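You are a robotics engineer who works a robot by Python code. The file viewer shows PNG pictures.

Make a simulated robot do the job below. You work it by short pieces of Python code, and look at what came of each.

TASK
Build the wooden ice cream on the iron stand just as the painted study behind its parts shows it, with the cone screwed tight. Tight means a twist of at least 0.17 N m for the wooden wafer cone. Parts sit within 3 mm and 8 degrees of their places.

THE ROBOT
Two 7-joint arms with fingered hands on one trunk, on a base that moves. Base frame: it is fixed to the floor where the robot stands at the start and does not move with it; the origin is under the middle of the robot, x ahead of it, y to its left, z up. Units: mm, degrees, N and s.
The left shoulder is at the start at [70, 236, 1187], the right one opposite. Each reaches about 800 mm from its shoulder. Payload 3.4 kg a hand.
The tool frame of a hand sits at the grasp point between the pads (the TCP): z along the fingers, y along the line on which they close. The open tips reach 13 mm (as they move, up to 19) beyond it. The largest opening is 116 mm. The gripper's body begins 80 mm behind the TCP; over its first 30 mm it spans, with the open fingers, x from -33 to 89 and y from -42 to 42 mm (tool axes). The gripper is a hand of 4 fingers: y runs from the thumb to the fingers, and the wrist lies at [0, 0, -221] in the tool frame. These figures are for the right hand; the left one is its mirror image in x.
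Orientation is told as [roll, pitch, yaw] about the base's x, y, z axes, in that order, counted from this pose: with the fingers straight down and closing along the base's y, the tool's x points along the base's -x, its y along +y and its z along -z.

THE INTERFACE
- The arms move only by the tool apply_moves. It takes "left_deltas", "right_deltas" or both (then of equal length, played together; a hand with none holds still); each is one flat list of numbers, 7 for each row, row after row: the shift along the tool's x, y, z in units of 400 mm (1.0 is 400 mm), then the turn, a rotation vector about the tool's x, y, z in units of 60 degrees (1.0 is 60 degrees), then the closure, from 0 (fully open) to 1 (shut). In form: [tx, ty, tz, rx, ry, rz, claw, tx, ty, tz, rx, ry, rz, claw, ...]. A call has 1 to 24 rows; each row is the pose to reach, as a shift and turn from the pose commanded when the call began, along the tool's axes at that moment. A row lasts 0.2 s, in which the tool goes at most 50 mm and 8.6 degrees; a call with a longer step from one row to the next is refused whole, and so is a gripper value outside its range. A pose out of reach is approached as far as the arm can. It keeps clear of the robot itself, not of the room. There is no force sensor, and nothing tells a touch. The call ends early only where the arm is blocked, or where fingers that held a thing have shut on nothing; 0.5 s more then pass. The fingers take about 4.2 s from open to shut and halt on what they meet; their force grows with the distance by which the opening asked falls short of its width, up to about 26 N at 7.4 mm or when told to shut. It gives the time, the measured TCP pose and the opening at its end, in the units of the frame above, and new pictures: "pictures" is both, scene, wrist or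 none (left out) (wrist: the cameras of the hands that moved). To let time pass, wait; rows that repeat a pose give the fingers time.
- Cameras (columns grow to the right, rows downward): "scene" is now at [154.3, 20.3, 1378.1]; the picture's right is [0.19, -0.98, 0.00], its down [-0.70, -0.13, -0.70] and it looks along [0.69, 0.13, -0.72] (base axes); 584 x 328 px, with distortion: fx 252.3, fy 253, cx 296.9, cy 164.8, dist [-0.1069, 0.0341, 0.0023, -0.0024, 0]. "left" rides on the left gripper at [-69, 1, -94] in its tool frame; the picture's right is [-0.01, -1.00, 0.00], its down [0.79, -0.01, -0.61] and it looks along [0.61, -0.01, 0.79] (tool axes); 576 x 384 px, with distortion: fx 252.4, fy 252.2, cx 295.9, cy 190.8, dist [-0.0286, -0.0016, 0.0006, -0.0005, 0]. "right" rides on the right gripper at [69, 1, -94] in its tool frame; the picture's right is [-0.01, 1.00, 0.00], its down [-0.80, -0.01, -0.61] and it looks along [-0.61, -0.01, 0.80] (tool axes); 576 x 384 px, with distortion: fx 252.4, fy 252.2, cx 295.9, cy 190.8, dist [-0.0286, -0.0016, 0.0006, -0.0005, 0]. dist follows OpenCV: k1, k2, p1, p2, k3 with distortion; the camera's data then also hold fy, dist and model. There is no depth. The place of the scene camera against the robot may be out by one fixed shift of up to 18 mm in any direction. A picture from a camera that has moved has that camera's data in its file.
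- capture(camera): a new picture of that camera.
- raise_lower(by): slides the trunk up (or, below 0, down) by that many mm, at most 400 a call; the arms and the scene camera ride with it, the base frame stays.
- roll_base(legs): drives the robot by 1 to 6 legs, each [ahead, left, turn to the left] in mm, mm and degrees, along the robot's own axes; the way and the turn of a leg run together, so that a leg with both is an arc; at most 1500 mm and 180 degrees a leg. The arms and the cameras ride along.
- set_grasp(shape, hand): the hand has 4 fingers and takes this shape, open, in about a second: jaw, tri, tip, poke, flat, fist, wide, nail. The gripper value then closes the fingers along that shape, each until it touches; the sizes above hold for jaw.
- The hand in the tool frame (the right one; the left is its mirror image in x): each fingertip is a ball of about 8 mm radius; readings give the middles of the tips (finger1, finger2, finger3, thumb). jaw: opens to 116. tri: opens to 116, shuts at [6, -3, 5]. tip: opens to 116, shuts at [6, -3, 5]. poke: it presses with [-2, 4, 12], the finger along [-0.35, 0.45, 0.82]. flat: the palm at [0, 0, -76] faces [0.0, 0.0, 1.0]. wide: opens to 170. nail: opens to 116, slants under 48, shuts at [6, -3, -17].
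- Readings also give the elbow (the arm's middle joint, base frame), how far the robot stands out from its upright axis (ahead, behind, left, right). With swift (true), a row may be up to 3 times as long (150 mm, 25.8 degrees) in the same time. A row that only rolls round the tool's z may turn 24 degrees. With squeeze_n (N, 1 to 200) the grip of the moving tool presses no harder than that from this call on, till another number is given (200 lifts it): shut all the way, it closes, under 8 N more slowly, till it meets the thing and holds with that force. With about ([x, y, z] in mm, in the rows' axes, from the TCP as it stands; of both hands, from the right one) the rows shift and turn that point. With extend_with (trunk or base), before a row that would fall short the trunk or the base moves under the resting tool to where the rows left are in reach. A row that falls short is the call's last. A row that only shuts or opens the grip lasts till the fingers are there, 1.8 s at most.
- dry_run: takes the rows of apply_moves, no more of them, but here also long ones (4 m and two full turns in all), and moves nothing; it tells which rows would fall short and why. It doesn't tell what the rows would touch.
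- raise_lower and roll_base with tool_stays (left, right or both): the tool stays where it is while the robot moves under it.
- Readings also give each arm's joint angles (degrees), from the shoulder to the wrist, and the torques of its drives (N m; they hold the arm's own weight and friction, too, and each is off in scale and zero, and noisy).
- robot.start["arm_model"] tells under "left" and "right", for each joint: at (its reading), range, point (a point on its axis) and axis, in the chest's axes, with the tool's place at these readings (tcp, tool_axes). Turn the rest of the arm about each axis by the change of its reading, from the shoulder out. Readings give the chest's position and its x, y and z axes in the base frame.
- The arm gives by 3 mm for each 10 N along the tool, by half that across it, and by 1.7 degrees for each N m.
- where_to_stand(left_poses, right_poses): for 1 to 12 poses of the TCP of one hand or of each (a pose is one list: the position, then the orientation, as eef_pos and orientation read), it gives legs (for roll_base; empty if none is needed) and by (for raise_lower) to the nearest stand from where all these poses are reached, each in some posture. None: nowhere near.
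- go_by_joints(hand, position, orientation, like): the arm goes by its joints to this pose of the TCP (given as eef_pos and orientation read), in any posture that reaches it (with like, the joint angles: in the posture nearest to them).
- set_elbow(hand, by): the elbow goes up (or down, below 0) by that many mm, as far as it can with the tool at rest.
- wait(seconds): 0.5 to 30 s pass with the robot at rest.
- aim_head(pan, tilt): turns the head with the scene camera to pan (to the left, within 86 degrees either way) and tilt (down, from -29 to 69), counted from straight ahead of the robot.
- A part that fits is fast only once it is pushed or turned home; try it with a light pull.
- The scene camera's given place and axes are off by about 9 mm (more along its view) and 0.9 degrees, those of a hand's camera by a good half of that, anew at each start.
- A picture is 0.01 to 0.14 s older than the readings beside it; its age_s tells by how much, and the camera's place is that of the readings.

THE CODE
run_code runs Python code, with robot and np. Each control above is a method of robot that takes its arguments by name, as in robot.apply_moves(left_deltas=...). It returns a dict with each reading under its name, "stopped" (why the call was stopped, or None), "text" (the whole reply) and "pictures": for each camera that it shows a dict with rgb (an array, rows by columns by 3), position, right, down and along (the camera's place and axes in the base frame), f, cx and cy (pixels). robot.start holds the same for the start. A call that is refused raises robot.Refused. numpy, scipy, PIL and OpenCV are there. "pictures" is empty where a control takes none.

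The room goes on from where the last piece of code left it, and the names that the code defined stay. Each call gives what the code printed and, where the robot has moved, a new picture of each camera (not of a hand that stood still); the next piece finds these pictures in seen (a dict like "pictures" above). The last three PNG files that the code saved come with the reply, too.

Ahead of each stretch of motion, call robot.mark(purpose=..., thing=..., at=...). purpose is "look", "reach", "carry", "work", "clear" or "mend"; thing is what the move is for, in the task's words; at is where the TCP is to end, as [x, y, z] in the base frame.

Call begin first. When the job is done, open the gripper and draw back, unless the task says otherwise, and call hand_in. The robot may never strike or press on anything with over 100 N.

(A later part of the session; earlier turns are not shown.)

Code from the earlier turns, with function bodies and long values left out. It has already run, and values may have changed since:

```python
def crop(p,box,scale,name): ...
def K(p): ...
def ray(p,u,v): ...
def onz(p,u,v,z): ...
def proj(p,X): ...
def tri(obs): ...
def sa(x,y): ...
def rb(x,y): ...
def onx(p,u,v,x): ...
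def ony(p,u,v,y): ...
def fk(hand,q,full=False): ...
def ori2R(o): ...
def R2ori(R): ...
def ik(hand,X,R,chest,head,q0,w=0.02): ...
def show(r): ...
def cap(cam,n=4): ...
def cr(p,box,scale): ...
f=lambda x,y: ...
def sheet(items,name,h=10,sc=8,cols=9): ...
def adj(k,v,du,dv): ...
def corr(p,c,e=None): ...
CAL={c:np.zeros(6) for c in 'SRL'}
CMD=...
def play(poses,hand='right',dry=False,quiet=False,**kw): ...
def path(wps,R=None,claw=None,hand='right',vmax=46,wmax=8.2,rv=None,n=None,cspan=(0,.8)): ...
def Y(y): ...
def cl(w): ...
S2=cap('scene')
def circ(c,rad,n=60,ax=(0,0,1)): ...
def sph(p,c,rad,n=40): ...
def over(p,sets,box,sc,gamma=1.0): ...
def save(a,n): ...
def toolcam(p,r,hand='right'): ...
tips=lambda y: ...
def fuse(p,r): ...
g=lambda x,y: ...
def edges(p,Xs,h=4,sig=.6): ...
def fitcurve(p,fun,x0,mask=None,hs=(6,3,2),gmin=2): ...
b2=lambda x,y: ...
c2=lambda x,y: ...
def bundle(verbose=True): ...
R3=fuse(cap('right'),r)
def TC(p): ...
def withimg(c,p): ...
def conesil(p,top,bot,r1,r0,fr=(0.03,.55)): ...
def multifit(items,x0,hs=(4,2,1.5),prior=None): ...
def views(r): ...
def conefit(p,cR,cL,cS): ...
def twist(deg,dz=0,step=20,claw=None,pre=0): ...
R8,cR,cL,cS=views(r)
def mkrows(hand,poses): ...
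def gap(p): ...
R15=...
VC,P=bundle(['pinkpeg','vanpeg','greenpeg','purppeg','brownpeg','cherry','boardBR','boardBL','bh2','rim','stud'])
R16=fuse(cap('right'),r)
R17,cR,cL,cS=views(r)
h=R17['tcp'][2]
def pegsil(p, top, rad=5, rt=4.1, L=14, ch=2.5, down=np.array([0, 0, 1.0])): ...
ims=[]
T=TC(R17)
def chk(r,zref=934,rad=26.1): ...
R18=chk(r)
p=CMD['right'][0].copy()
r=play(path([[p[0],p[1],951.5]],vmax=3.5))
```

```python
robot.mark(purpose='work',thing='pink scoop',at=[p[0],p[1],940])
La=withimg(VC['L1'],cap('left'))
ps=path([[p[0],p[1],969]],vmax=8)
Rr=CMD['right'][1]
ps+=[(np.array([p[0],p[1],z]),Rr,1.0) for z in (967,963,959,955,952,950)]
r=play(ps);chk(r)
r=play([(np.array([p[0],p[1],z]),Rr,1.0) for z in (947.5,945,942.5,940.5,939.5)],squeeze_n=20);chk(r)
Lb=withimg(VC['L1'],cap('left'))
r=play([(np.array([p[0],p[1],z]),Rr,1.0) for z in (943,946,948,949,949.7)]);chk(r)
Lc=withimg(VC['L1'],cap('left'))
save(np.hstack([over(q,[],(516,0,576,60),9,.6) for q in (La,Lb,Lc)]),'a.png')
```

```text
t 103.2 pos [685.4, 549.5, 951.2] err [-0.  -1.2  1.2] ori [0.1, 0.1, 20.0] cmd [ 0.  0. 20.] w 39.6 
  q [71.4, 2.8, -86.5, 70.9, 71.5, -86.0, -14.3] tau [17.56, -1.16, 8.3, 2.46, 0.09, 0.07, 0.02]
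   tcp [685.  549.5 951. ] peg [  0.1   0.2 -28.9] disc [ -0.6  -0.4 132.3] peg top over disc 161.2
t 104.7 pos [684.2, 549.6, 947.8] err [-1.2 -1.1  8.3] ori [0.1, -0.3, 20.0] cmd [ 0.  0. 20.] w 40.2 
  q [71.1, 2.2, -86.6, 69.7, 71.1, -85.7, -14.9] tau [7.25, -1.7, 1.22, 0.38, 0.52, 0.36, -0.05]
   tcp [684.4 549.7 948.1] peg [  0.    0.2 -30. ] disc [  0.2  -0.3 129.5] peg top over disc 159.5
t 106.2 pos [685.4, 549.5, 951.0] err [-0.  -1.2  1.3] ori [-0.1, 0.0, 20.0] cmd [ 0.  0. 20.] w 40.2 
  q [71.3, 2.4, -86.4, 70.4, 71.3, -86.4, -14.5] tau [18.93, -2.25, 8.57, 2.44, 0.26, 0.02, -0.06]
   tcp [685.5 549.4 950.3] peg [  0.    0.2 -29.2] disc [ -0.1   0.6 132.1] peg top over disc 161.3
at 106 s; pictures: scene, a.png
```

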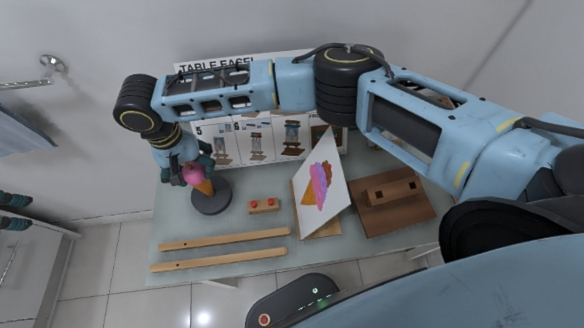

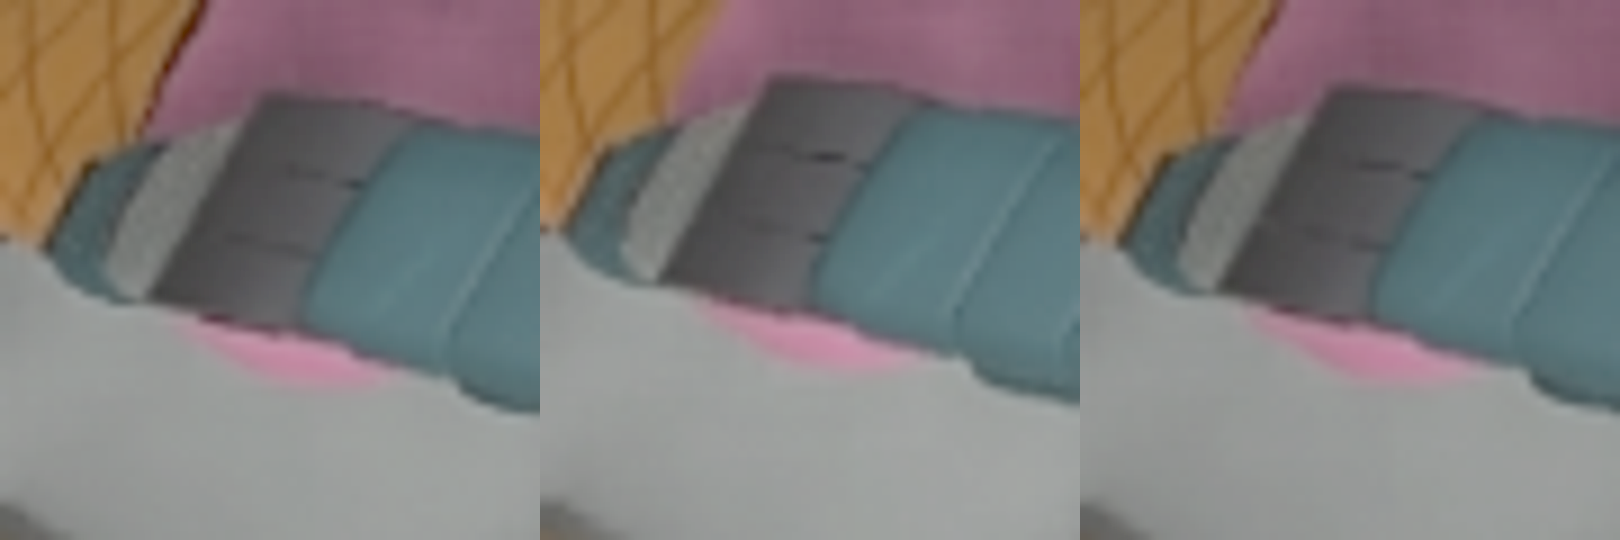

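```python
robot.mark(purpose='clear',thing='pink scoop',at=[p[0],p[1],1020])
ps=[(np.array([p[0],p[1],z]),Rr,c) for z,c in ((946.5,1.0),(946.5,cl(62)))]
r=play(ps)
robot.mark(purpose='reach',thing='purple scoop',at=[674,-156.5,821.5])
ps=path([[p[0],p[1],1005],[690,490,1075],[690,245,1105],[680,-20,1030],[675,-135,950],[674.5,-156,890]],Y(5),None,vmax=49)
print(len(ps));d=robot.dry_run(right_deltas=mkrows('right',ps));print(d['text'])
if 'every row is in reach' in d['text']:
    r=play(ps);print(r['right_elbow'])
    R22,cR,cL,cS=views(r);r22=r
    crop(R22,(0,0,576,384),2.5,'a.png');save(np.hstack([over(cL,[],(496,0,576,80),8,.6),over(cS,[],(155,140,235,220),8,.6)]),'b.png')
```

```text
t 107.6 pos [683.9, 548.2, 947.9] err [-1.5 -2.5  1.4] ori [-0.1, 0.0, 20.0] cmd [ 0.  0. 20.] w 62.2 
  q [71.0, 2.3, -86.5, 69.9, 71.1, -86.1, -14.7] tau [17.6, -2.6, 8.34, 1.85, 0.19, 0.05, -0.04]
21
right hand would fall short: row 12, 13, 14, 15, 16 (row 12: joint 4 at its end (1 is at the shoulder); short by 24.0 mm and 0.0 degrees; another posture of the arm reaches the last pose; with extend_with the robot looks for a place from which the rows are in reach)
right fingertips at the last pose, as now bent (base frame): [[652.0, -120.0, 887.0], [689.0, -116.0, 887.0], [696.0, -195.0, 886.0], [658.0, -198.0, 886.0]]
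at 108 s; pictures: scene, right
```

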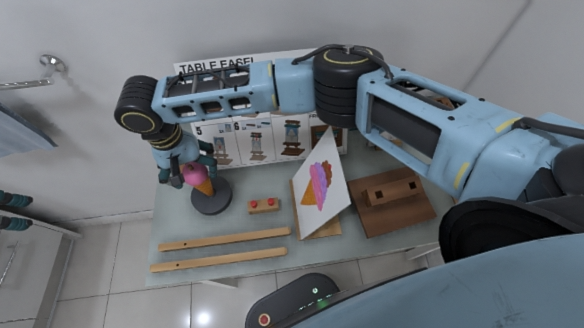

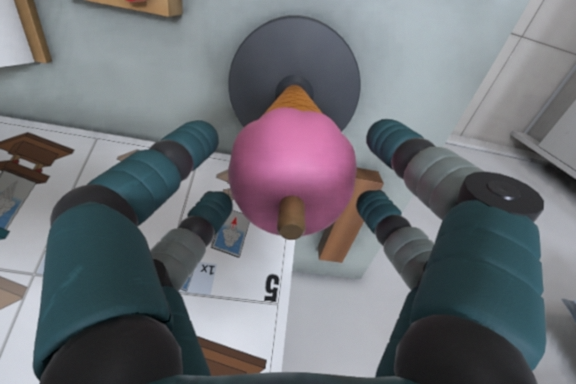

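```python
Rpink=chk(r)
ps=path([[p[0],p[1],1005],[698,490,1075],[738,245,1105],[735,10,1050],[690,-125,960],[674.5,-156,890]],Y(5),None,vmax=49)
print(len(ps));d=robot.dry_run(right_deltas=mkrows('right',ps));print(d['text'])
if 'every row is in reach' in d['text']:
    r=play(ps);print(r['right_elbow'])
    R22,cR,cL,cS=views(r);r22=r
    crop(R22,(0,0,576,384),2.5,'a.png');save(np.hstack([over(cL,[],(496,0,576,80),8,.6),over(cS,[],(155,140,235,220),8,.6)]),'b.png')
```

```text
tcp [684.4 549.3 947.6] peg [  0.8  -0.3 -30.7] disc [  0.2   0.3 128.8] peg top over disc 159.5
21
every row is in reach
right fingertips at the last pose, as now bent (base frame): [[652.0, -120.0, 887.0], [689.0, -116.0, 887.0], [696.0, -195.0, 886.0], [658.0, -198.0, 886.0]]
t 113.3 pos [674.9, -156.7, 892.1] err [ 0.4 -0.7  2.1] ori [0.0, 0.0, 4.8] cmd [0. 0. 5.] w 62.0 
  q [70.3, 125.5, -116.0, 109.1, 87.4, -46.7, -85.4] tau [-3.02, 3.32, 6.5, -1.12, 0.21, 0.09, 0.0]
[451.9, -163.3, 1322.0]
at 113 s; pictures: scene, right, a.png, b.png
```

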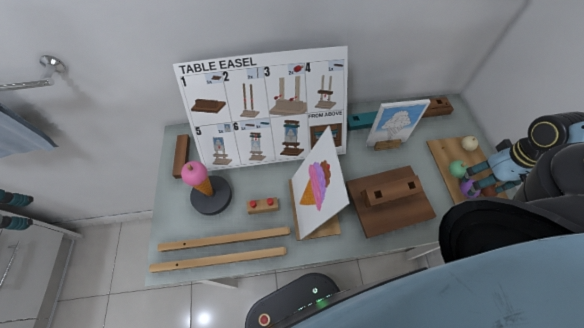

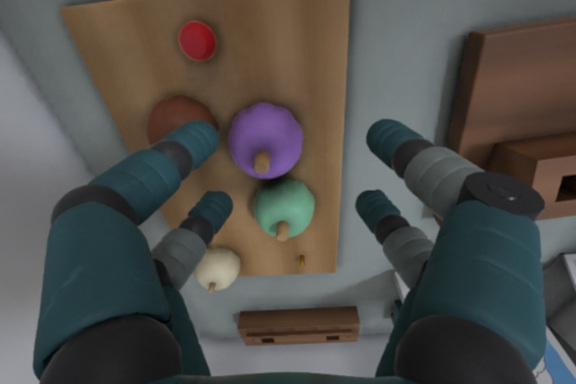

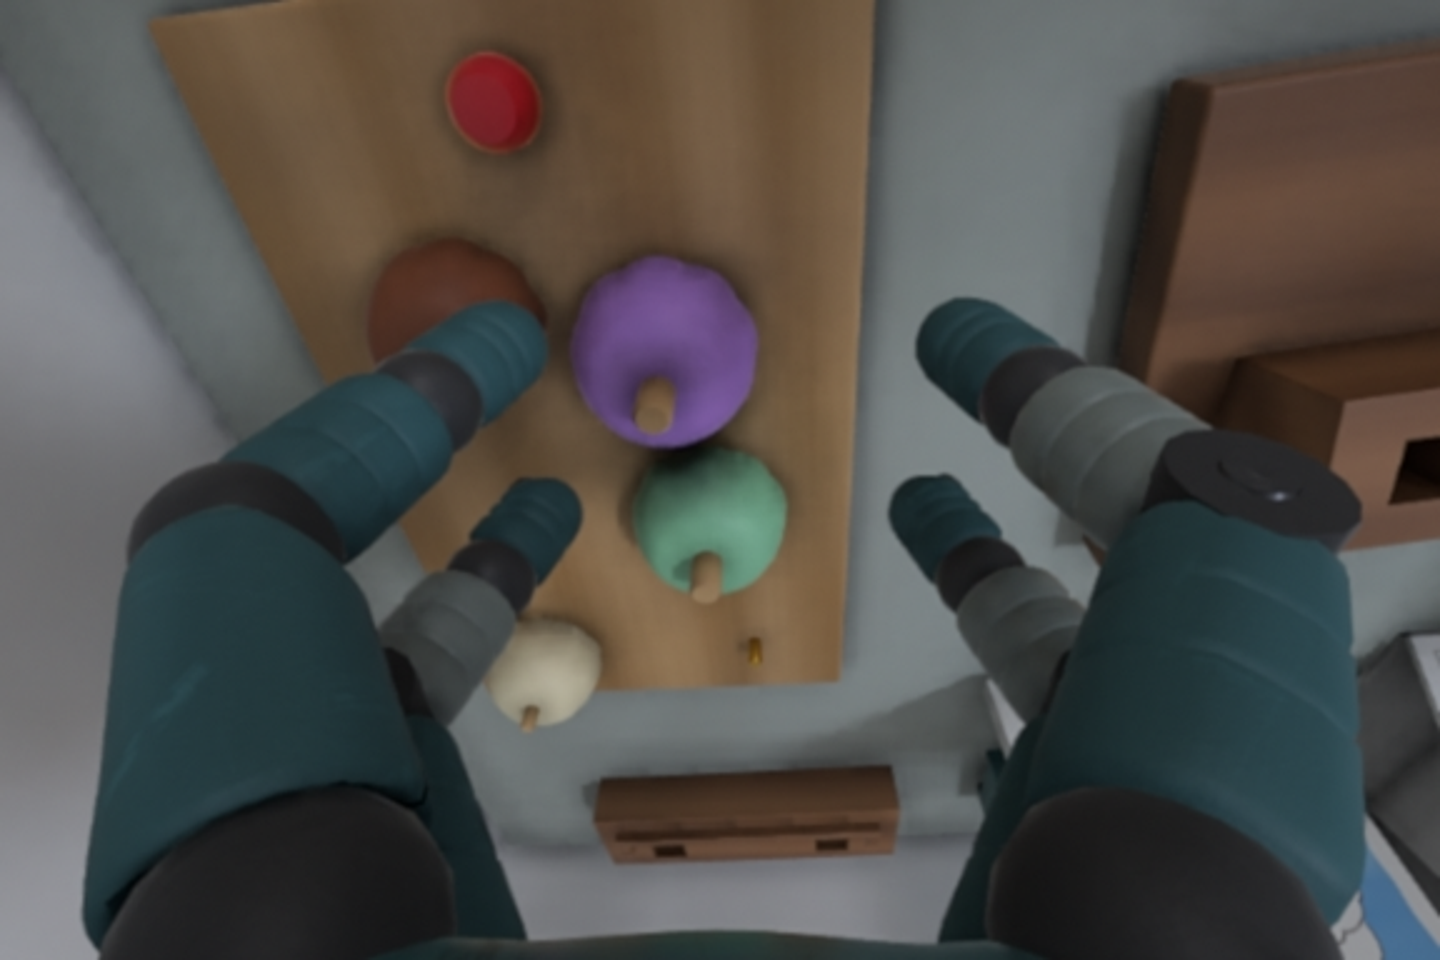

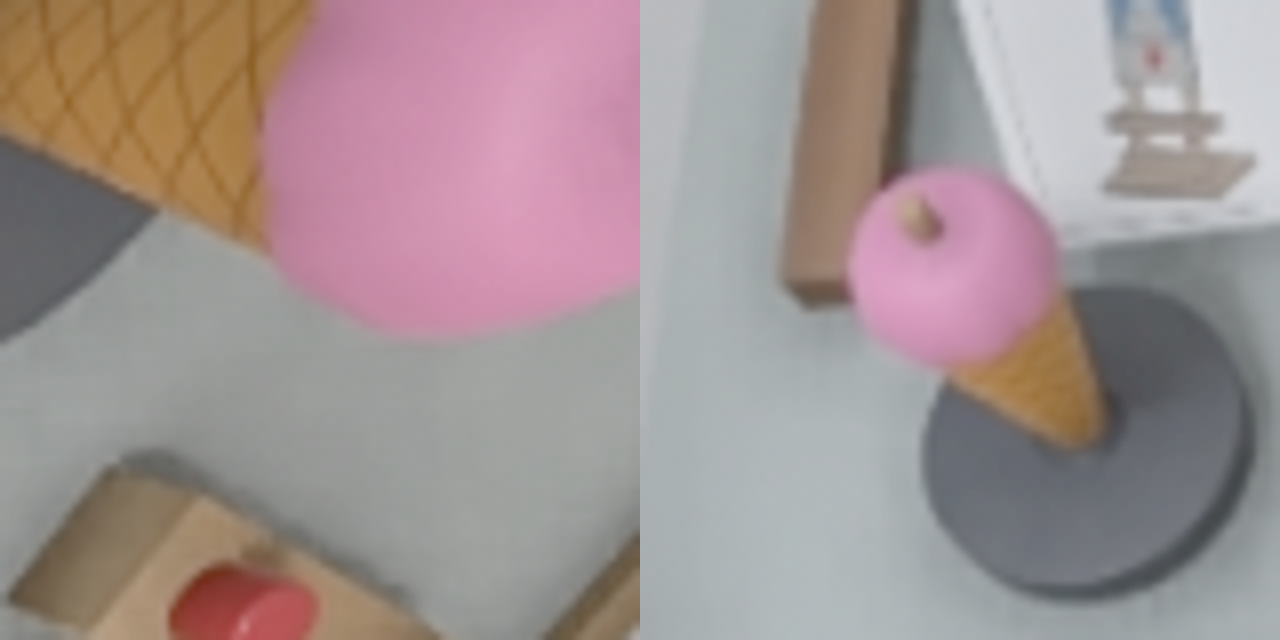

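```python
S22=cS;L22=cL
for k,uv,z in (('purppeg',f(653,418),850),('greenpeg',f(705,591),850),('vanpeg',f(528,726),844),('boardBL',f(840,680),806),('cherry',f(495,102),815),('bh2',f(669,851),824),('bh1',f(831,845),825)):
    print(k,onz(cR,*uv,z),P[k],proj(cR,P[k])[0],uv)
print('boardFR',onz(cR,*f(151,21),806),onz(VC['R0'],*rb(74,177)[1:],806))
save(np.hstack([over(q,[],(420,120,520,215),8,.7) for q in (S2,S22)]),'a.png')
sets=[circ([674,-156.5,814],27.5),circ([756.6,-160,814],27.5),circ([689.7,-234.2,814],25)]
save(np.vstack([over(q,sets,(0,0,576,200),2.5,.7) for q in (corr(R15,CAL['R']),corr(R16,CAL['R']))]),'b.png')
save(over(cR,sets,(100,0,400,300),4,.7),'c.png')
print(r['text'])
```

```text
purppeg [ 695.  -175.5  850. ] [ 674.  -156.5  848.3] [293.3 136.7] (260.7, 166.7)
greenpeg [ 757.5 -160.2  850. ] [ 756.6 -159.9  849.3] [282.  234.5] (281.5, 235.9)
vanpeg [ 850.2 -229.1  844. ] [ 847.7 -229.1  843.8] [210.5 288.4] (210.7, 289.9)
boardBL [864.2 -94.1 806. ] [864.8 -96.1 803. ] [333.5 269.6] (335.5, 271.5)
cherry [ 632.4 -215.5  815. ] [ 633.6 -216.6  814.7] [196.1  42.4] (197.5, 40.3)
bh2 [1018.3 -173.7  824. ] [1013.5 -173.9  823.6] [267.  338.3] (267.1, 339.9)
bh1 [1000.9  -78.4  825. ] [995.6 -79.4 826.8] [331.9 337.3] (331.9, 337.5)
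boardFR [ 620.2 -297.7  806. ] [ 621.5 -296.2  806. ]
time: 113.3
left_eef_pos: [496.0, 750.6, 1142.3]
left_orientation: [-0.1, 0.1, 27.5]
left_grip_width: 116.1
left_shape: jaw
left_fingertips: [[-19.0, 66.3, 4.6], [19.7, 66.4, 5.5], [18.1, -66.5, 5.0], [-20.0, -65.2, 4.7]]
left_joint angles: [54.6, 69.9, -35.8, 118.7, 89.4, -113.2, 133.1]
left_joint torques: [8.08, 4.15, 4.38, 0.02, 0.0, 0.07, 0.0]
left_elbow: [219.4, 797.6, 1245.1]
right_eef_pos: [674.9, -156.7, 892.1]
right_orientation: [0.0, 0.0, 4.8]
right_grip_width: 62.0
right_shape: jaw
right_fingertips: [[19.3, 39.2, 4.1], [-18.9, 39.4, 3.8], [-18.9, -39.7, 4.4], [19.1, -38.7, 5.3]]
right_joint angles: [70.3, 125.5, -116.0, 109.1, 87.4, -46.7, -85.4]
right_joint torques: [-3.02, 3.32, 6.5, -1.12, 0.21, 0.09, 0.0]
right_elbow: [451.9, -163.3, 1322.0]
right joints allow a turn about the tool's z of: [260.0, -80.0]
trunk travel left (down, up): [-794.0, 146.0]
robot x, y, heading: [289.4, 283.7, 27.4]
stands out: [493.0, 263.0, 561.0, 642.0]
chest position: [290.8, 284.1, 1288.3]
chest axes: [[0.8867, 0.4623, -0.001], [-0.4623, 0.8867, 0.0005], [0.0011, 0.0, 1.0]]
head pan, tilt: [-28.1, 59.9]
at 113 s; pictures: a.png, b.png, c.png
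```

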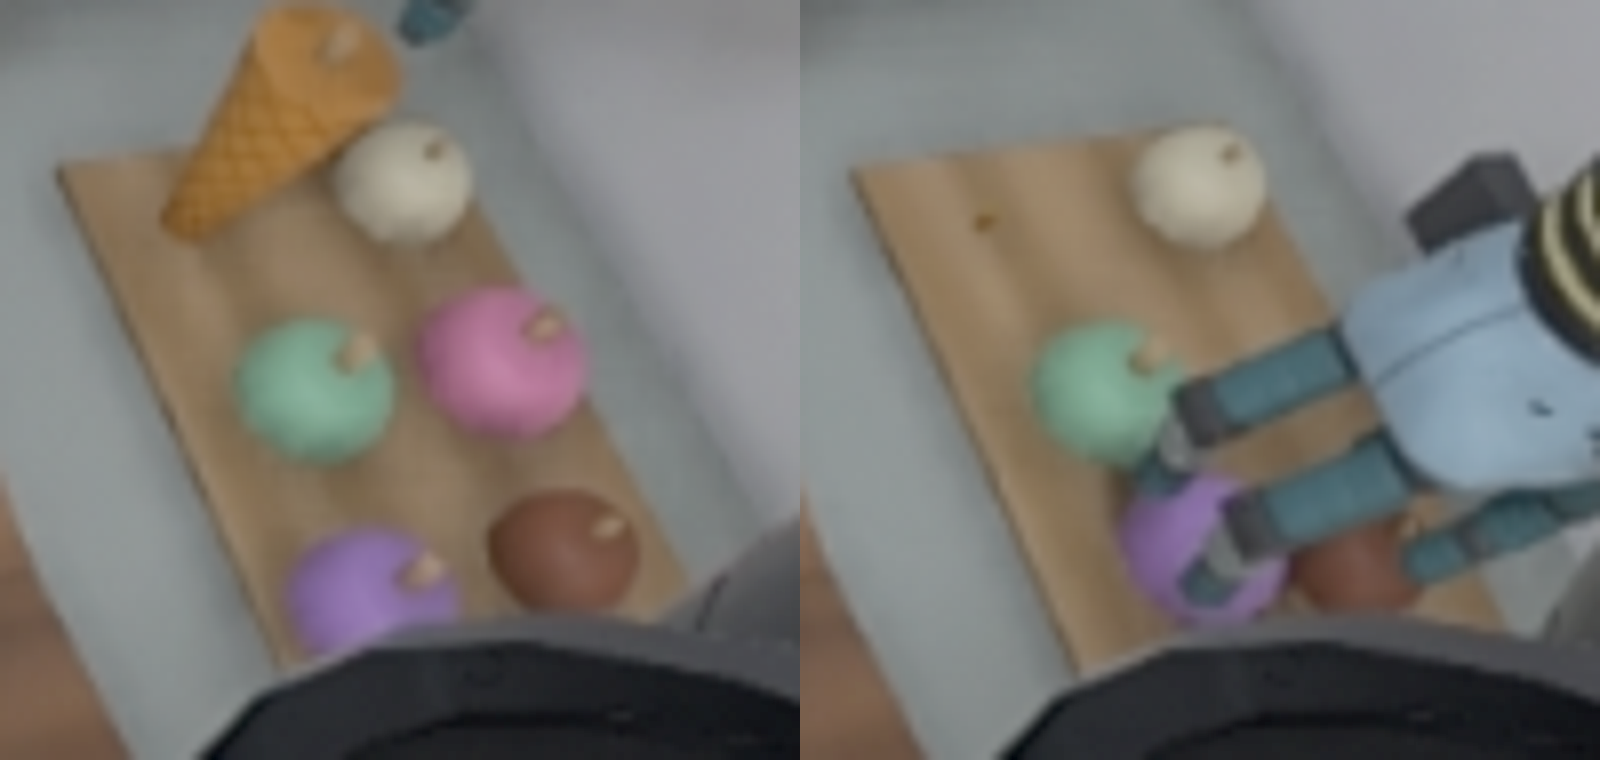

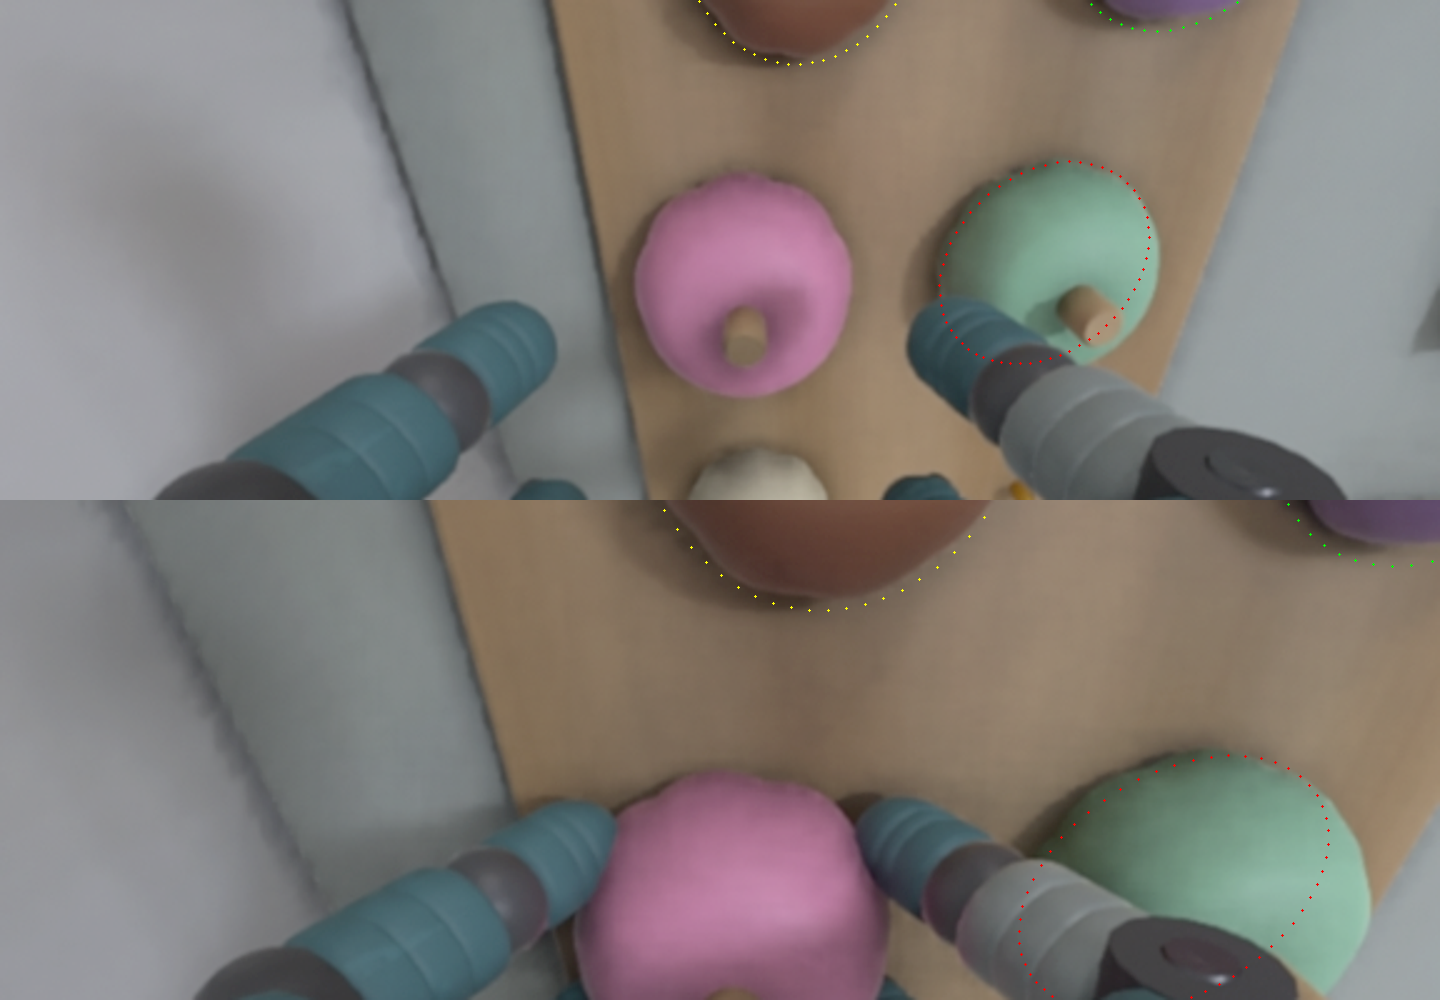

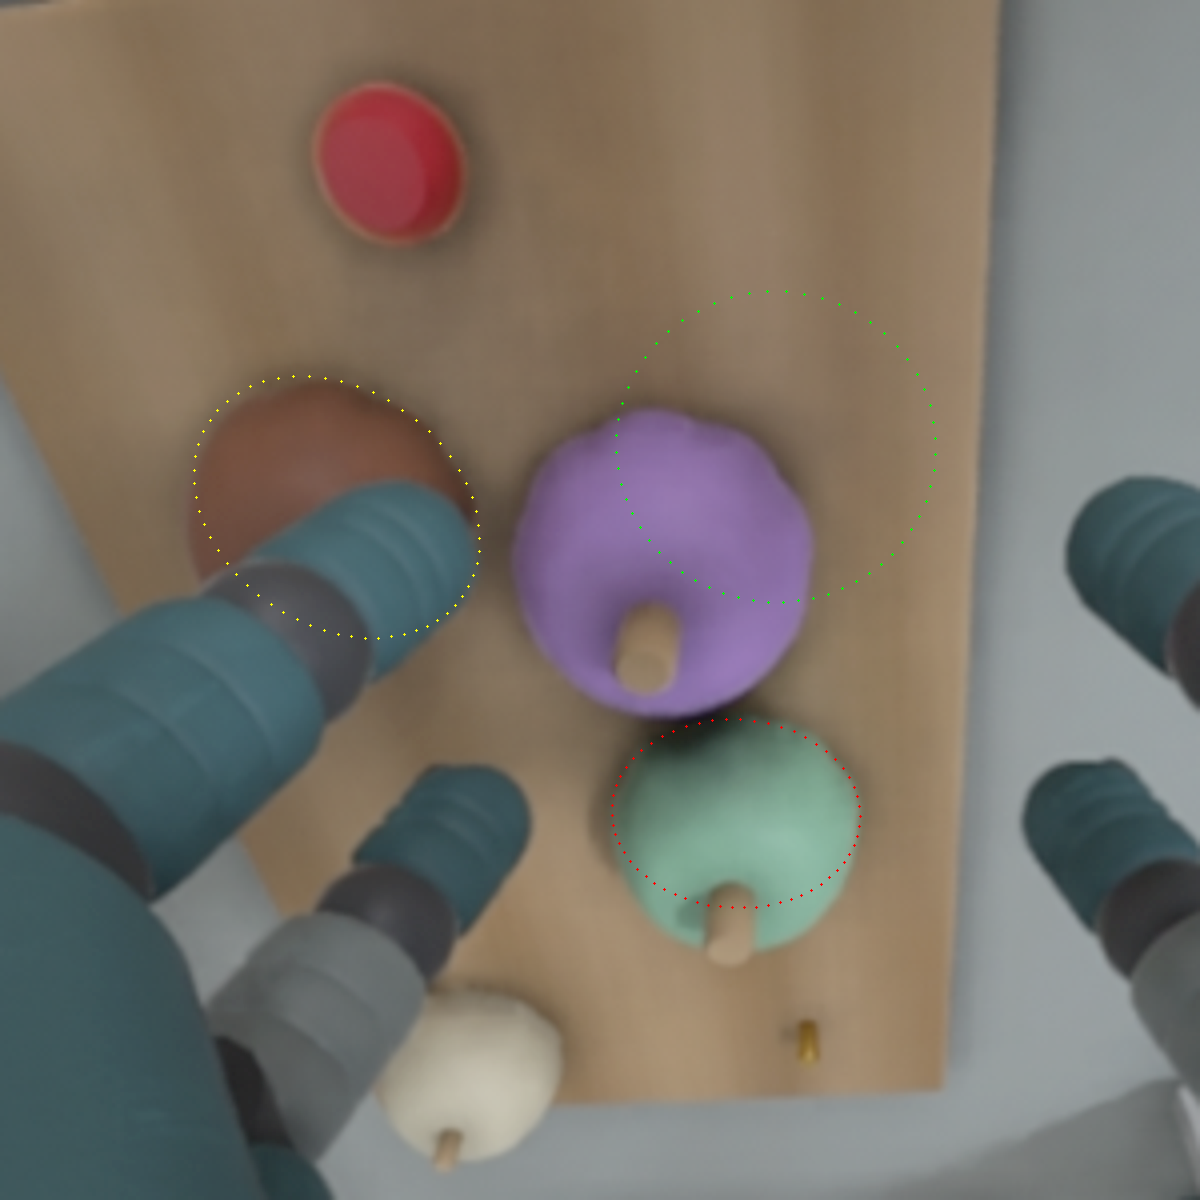

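```python
print('purple',fitcurve(cR,lambda x:circ([x[0],x[1],816],x[2],120),[695,-175.5,26.5],hs=(3,2),mask=lambda e:e[:,1]<145))
print('green',fitcurve(cR,lambda x:circ([x[0],x[1],816],x[2],120),[757,-160,27],hs=(3,2),mask=lambda e:(e[:,1]<208)&(e[:,1]>181)))
print('brown',fitcurve(cR,lambda x:circ([x[0],x[1],816],x[2],120),[688,-234,23.5],hs=(3,2),mask=lambda e:(e[:,1]<118)|((e[:,0]<155)&(e[:,1]<125))))
c15=corr(R15,CAL['R']);c16=corr(R16,CAL['R'])
print('pink (check)',fitcurve(c15,lambda x:circ([x[0],x[1],816],x[2],120),[768,-240,29.5],hs=(3,2),mask=lambda e:e[:,1]<120),R16['tcp'])
x0=np.array([695,-175.5,850]);O=pegsil(cR,x0,down=np.array([0,0,-1.]))
print('peg',fitcurve(cR,lambda x:x+O,x0,hs=(2,1),gmin=1))
print('brown far edge',onz(c16,*f(820,97),816),onz(c15,*f(790,55),816),'near',onz(cR,179,95,816))
a=S2['rgb'].astype(float);b=S22['rgb'].astype(float)
save(np.vstack([over(q,[],(140,40,520,290),2.6,.8) for q in (S2,S22)]),'a.png')
```

```text
purple (array([ 693.1, -175.4,   26.6]), 0.4869286405437042, 67)
green (array([ 753.8, -161.1,   27.6]), 0.18802001597092846, 48)
brown (array([ 692.5, -231.8,   27.3]), 0.35709179970778226, 47)
pink (check) (array([ 767.6, -240.2,   29. ]), 0.5834100006870189, 63) [ 768.3 -241.2  823.5]
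peg (array([ 696.6, -176. ,  848.6]), 0.21851648354703826, 48)
brown far edge [ 712.8 -233.   816. ] [ 712.9 -234.   816. ] near [ 664.8 -232.3  816. ]
at 113 s; pictures: a.png
```

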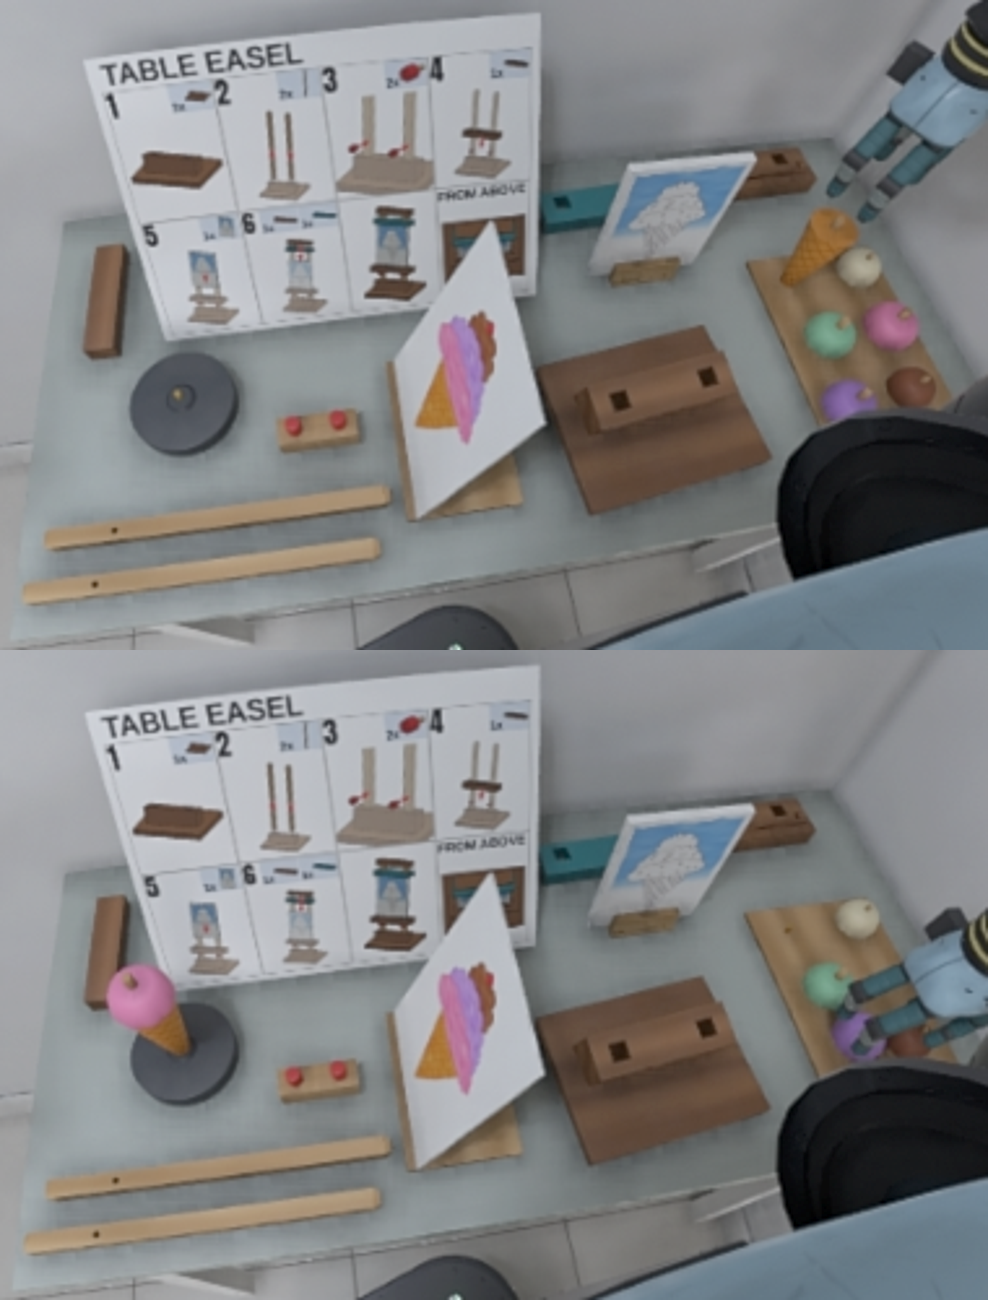

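```python
robot.mark(purpose='reach',thing='purple scoop',at=[694.5,-174.6,821.5])
ps=path([[690,-170.5,878],[694.5,-174.6,852]],Y(-5.4),cl(47),vmax=16,cspan=(0,.7))
r=play(ps)
R23=fuse(cap('right'),r);cR=corr(R23,CAL['R']);print(R23['tcp'])
x=fitcurve(cR,lambda x:circ([x[0],x[1],815],x[2],120),[694.5,-175.5,26.5],hs=(4,2),mask=lambda e:e[:,1]<135);print('purple',x)
x0=np.array([695,-175.5,850]);O=pegsil(cR,x0,down=np.array([0,0,-1.]))
print('peg',fitcurve(cR,lambda x:x+O,x0,hs=(3,2,1),gmin=1))
save(over(cR,[circ([x[0][0],x[0][1],815],x[0][2]),circ([689,-233.7,815],23.8)],(50,0,450,300),3,.7),'a.png')
```

```text
t 115.0 pos [694.9, -176.5, 853.3] err [ 0.4 -1.9  1.3] ori [-0.3, -0.2, -5.4] cmd [ 0.   0.  -5.4] w 48.1 
  q [73.2, 116.6, -123.2, 97.8, 92.0, -41.1, -79.1] tau [-2.86, 3.1, 6.64, -0.71, 0.07, 0.09, 0.01]
[ 694.7 -176.7  853.2]
purple (array([ 693.2, -176.6,   26.4]), 0.44319219034433155, 56)
peg (array([ 695.6, -177. ,  850. ]), 0.22605155454714546, 48)
at 115 s; pictures: scene, right, a.png
```

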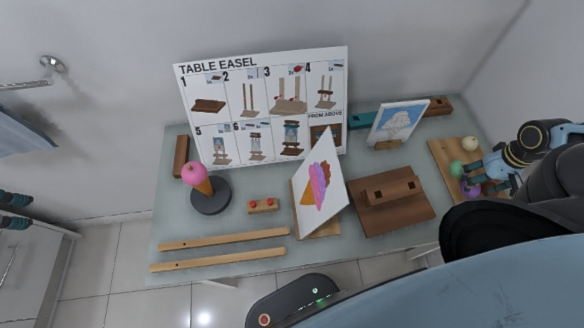

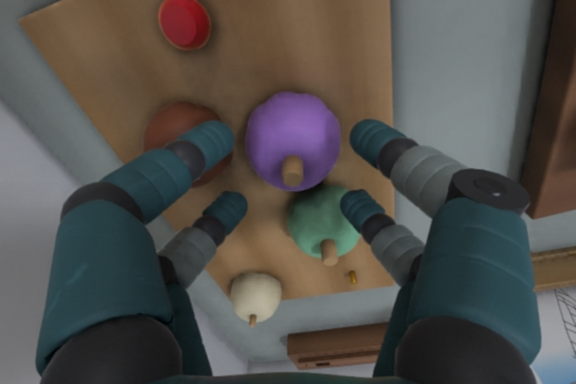

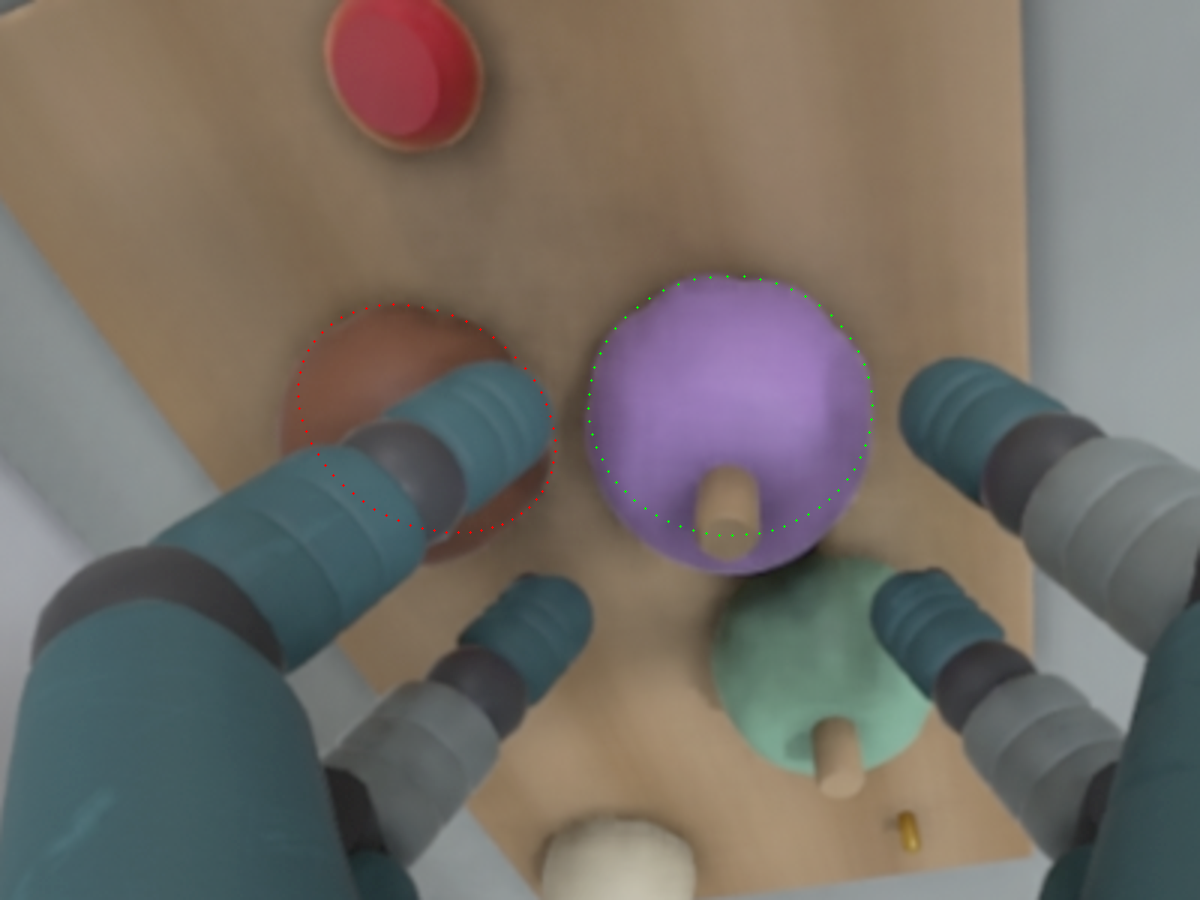

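```python
ps=path([[694.3,-174.2,822]],vmax=10)
ps.append((ps[-1][0],ps[-1][1],1.0))
r=play(ps,squeeze_n=14);print(r['right_fingertips'])
R24=fuse(cap('right'),r);T=TC(R24);print(R24['tcp'])
x0=np.array([0,0,-27.]);O=pegsil(T,x0);x=fitcurve(T,lambda x:x+O,x0,hs=(4,2,1),gmin=1);print(x)
save(over(T,[x[0]+O,circ([0,0,8],26.5)],(100,40,420,280),3.5,.7),'a.png')
```

```text
t 117.4 pos [694.9, -174.9, 822.4] err [ 0.6 -0.7  0.4] ori [-0.3, -0.2, -5.4] cmd [ 0.   0.  -5.4] w 38.1 
  q [74.4, 110.9, -130.0, 93.2, 94.5, -35.2, -79.1] tau [-0.69, 3.26, 5.8, -1.52, 0.14, 0.02, -0.03]
[[18.4, 25.8, 3.9], [-19.2, 24.2, 4.3], [-18.4, -25.9, 5.0], [18.7, -26.2, 3.6]]
[ 694.5 -175.   823. ]
(array([  0.3,   0.1, -28.7]), 0.21958777506420613, 48)
at 117 s; pictures: scene, right, a.png
```

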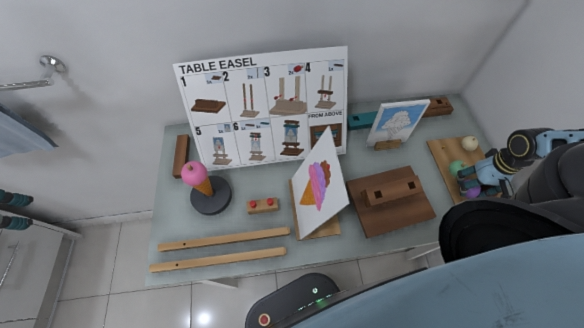

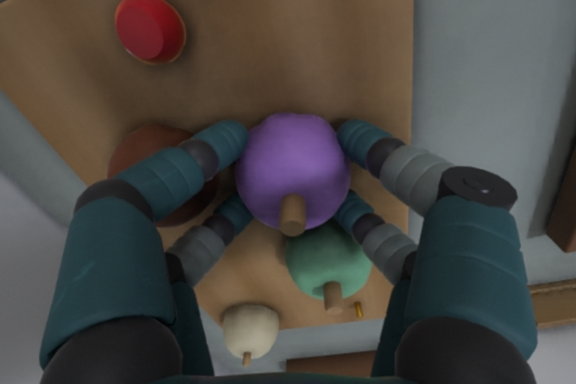

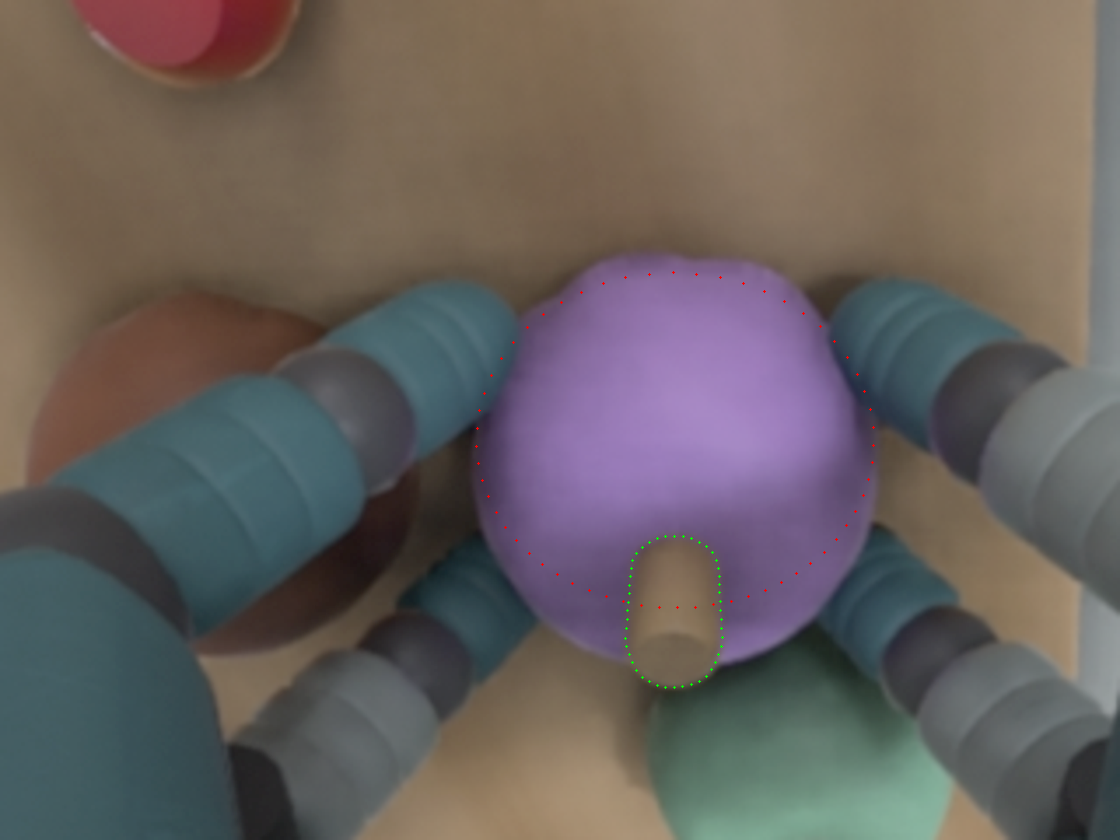

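```python
robot.mark(purpose='carry',thing='purple scoop',at=[685.6,550.6,979])
p=CMD['right'][0]
ps=[(p+[0,0,6],CMD['right'][1],1.0)]+path([p+[0,0,60],[745,-130,1000],[755,245,1115],[696,505,1088],[685.6,550.6,1015]],Y(20),None,vmax=46)
print(len(ps));d=robot.dry_run(right_deltas=mkrows('right',ps));print(d['text'])
if 'every row is in reach' in d['text']:
    r=play(ps);print(r['right_fingertips'])
    R25=chk(r);T=TC(R25);h=R25['tcp'][2]
    x=fitcurve(T,lambda x:circ([x[0],x[1],h-941],29.5,120),[0,0],hs=(3,2),mask=lambda e:e[:,1]<118);print('pink',x)
    save(over(T,[circ([x[0][0],x[0][1],h-941],29.5)],(190,10,400,260),4.5,.7),'a.png')
```

```text
24
every row is in reach
right fingertips at the last pose, as now bent (base frame): [[658.0, 567.0, 1012.0], [694.0, 579.0, 1012.0], [712.0, 531.0, 1012.0], [676.0, 518.0, 1012.0]]
t 123.6 pos [684.1, 549.2, 1016.4] err [-1.5 -1.4  1.4] ori [0.0, 0.2, 19.9] cmd [ 0.  0. 20.] w 37.4 
  q [78.6, 3.8, -84.2, 74.7, 77.8, -91.8, -12.2] tau [17.95, -0.53, 8.99, 1.98, 0.22, -0.02, -0.08]
[[18.4, 25.8, 3.9], [-19.2, 24.2, 4.3], [-19.4, -25.6, 4.2], [19.5, -24.8, 4.9]]
   tcp [ 684.4  549.3 1016.5] peg [ -0.4   0.1 -27.8] disc [ -0.9   0.2 199. ] peg top over disc 226.8
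pink (array([ 0.3, -0. ]), 0.6538083118826203, 61)
at 124 s; pictures: scene, right, a.png
```

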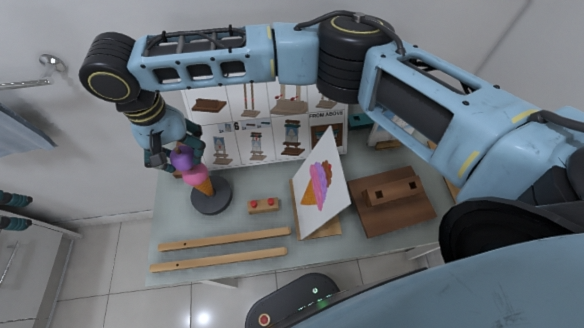

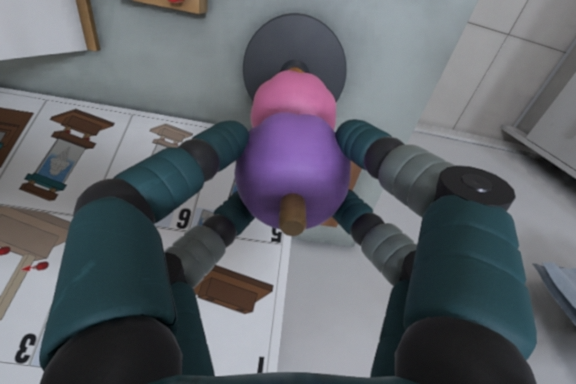

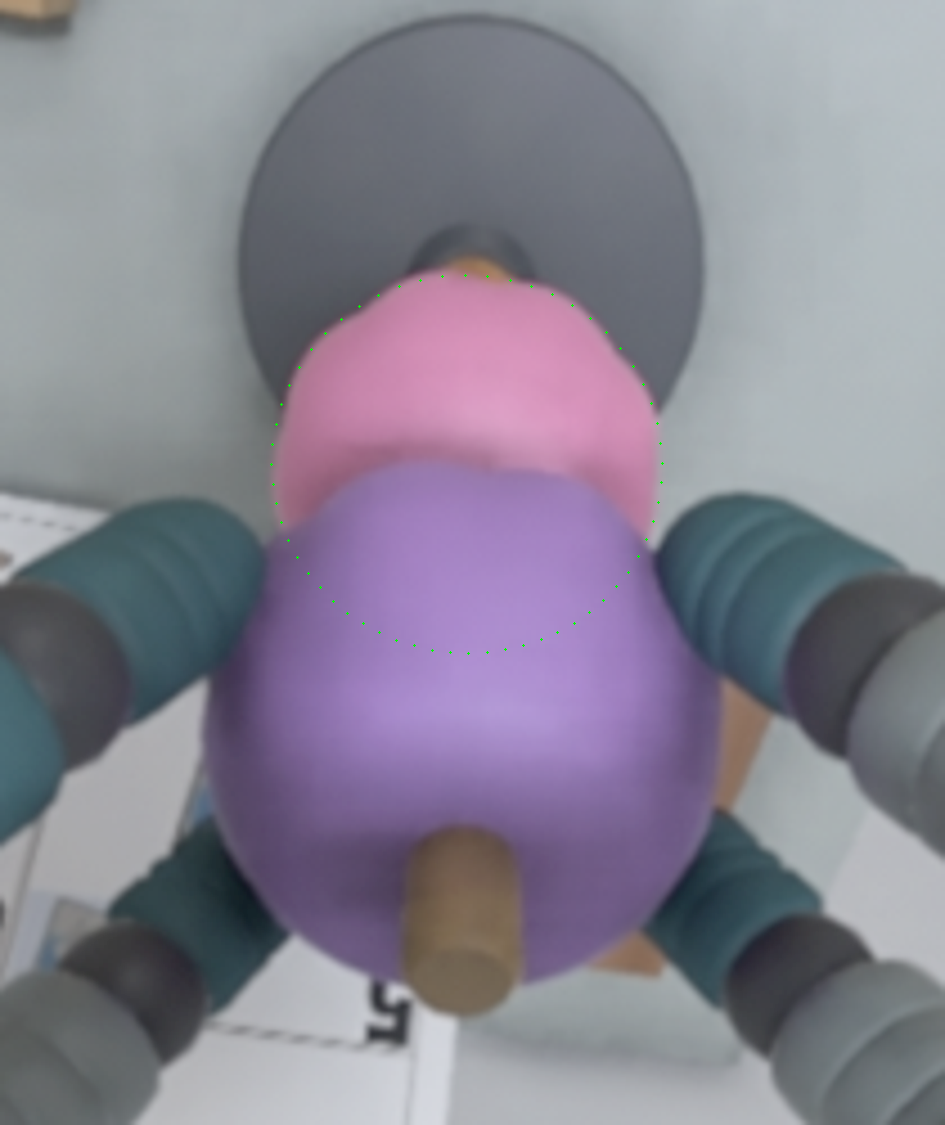

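```python
p=CMD['right'][0].copy()
r=play(path([[p[0],p[1],985]],vmax=7))
R26=chk(r)
if R26['tcp'][2]-985<2.5:
    robot.mark(purpose='work',thing='purple scoop',at=[p[0],p[1],973.5])
    r=play(path([[p[0],p[1],973.5]],vmax=3.5));R27=chk(r)
print(r['right_fingertips'])
```

```text
t 125.3 pos [685.8, 549.9, 986.6] err [ 0.2 -0.7  1.6] ori [0.0, 0.2, 19.9] cmd [ 0.  0. 20.] w 37.4 
  q [76.5, 3.4, -87.1, 72.9, 76.6, -88.0, -12.9] tau [17.75, -1.3, 8.81, 1.56, 0.14, 0.13, 0.08]
   tcp [685.1 549.9 986. ] peg [ -0.4   0.2 -27.8] disc [ -0.6   0.3 167.9] peg top over disc 195.7
t 126.7 pos [685.2, 549.8, 979.6] err [-0.4 -0.8  6.1] ori [0.0, 0.0, 19.7] cmd [ 0.  0. 20.] w 38.2 
  q [75.8, 3.2, -87.5, 72.5, 75.9, -87.2, -13.0] tau [11.37, -1.45, 4.44, 0.71, 0.41, 0.0, -0.1]
   tcp [685.3 549.6 979.9] peg [ -0.4   0.1 -28.3] disc [ -0.3  -0.5 161.1] peg top over disc 189.4
[[19.1, 24.7, 4.9], [-19.2, 24.2, 4.3], [-19.4, -25.6, 4.2], [19.5, -24.8, 4.9]]
at 127 s; pictures: scene, right
```

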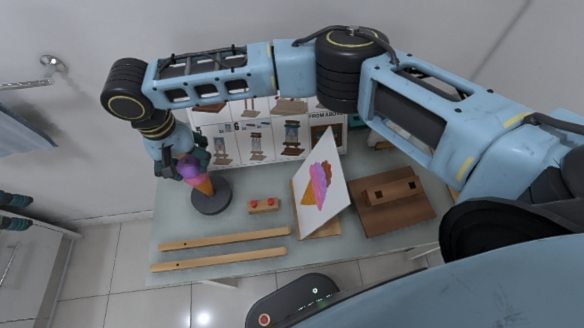

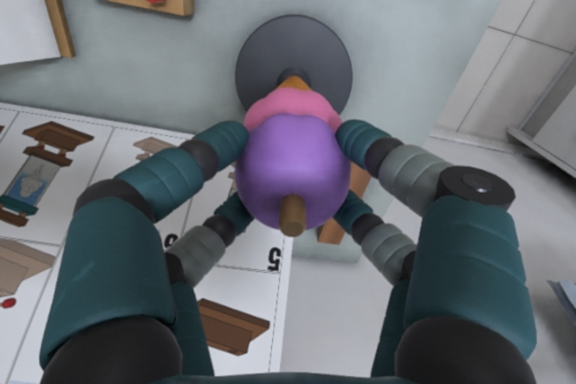

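```python
Rr=CMD['right'][1]
robot.mark(purpose='clear',thing='purple scoop',at=[p[0],p[1],1035])
r=play([(np.array([p[0],p[1],z]),Rr,c) for z,c in ((977.5,1.0),(977.5,cl(54)))]);Rpurp=chk(r)
robot.mark(purpose='reach',thing='brown scoop',at=[689,-233.7,822])
ps=path([[p[0],p[1],1035],[702,490,1090],[760,245,1105],[760,-30,1055],[705,-200,965],[689,-233,885]],Y(5),None,vmax=46)
print(len(ps));d=robot.dry_run(right_deltas=mkrows('right',ps));print(d['text'])
if 'every row is in reach' in d['text']:
    r=play(ps);print(r['right_elbow'])
    R28,cR,cL,cS=views(r);r28=r;print(R28['tcp'])
    x=fitcurve(cR,lambda x:circ([x[0],x[1],815],x[2],120),[689,-233.7,23.8],hs=(4,2),mask=lambda e:e[:,1]<120);print('brown',x)
    save(over(cR,[circ([x[0][0],x[0][1],815],x[0][2])],(180,0,440,200),5,.7),'a.png');save(over(cS,[],(150,130,240,220),8,.6),'b.png')
```

```text
t 128.1 pos [684.5, 549.7, 978.9] err [-1.1 -0.9  1.4] ori [-0.1, 0.1, 19.8] cmd [ 0.  0. 20.] w 54.4 
  q [75.7, 3.2, -87.4, 72.3, 76.0, -87.3, -13.1] tau [19.02, -2.03, 8.74, 1.58, 0.15, 0.01, -0.07]
   tcp [684.7 550.5 978.9] peg [  0.   -0.3 -29.7] disc [ -0.6  -0.1 159.8] peg top over disc 189.5
24
every row is in reach
right fingertips at the last pose, as now bent (base frame): [[667.0, -201.0, 882.0], [704.0, -198.0, 882.0], [711.0, -268.0, 882.0], [674.0, -271.0, 882.0]]
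t 134.4 pos [687.6, -235.4, 888.1] err [-1.4 -2.4  3.1] ori [0.1, 0.1, 5.1] cmd [0. 0. 5.] w 54.3 
  q [81.8, 124.3, -120.8, 90.5, 95.5, -52.5, -104.5] tau [-4.13, 2.49, 7.95, -0.86, 0.08, -0.01, 0.02]
[450.8, -169.6, 1292.4]
[ 688.  -234.6  887.7]
brown (array([ 689.9, -236.6,   25.3]), 0.3275887090215753, 59)
at 134 s; pictures: scene, right, a.png, b.png
```

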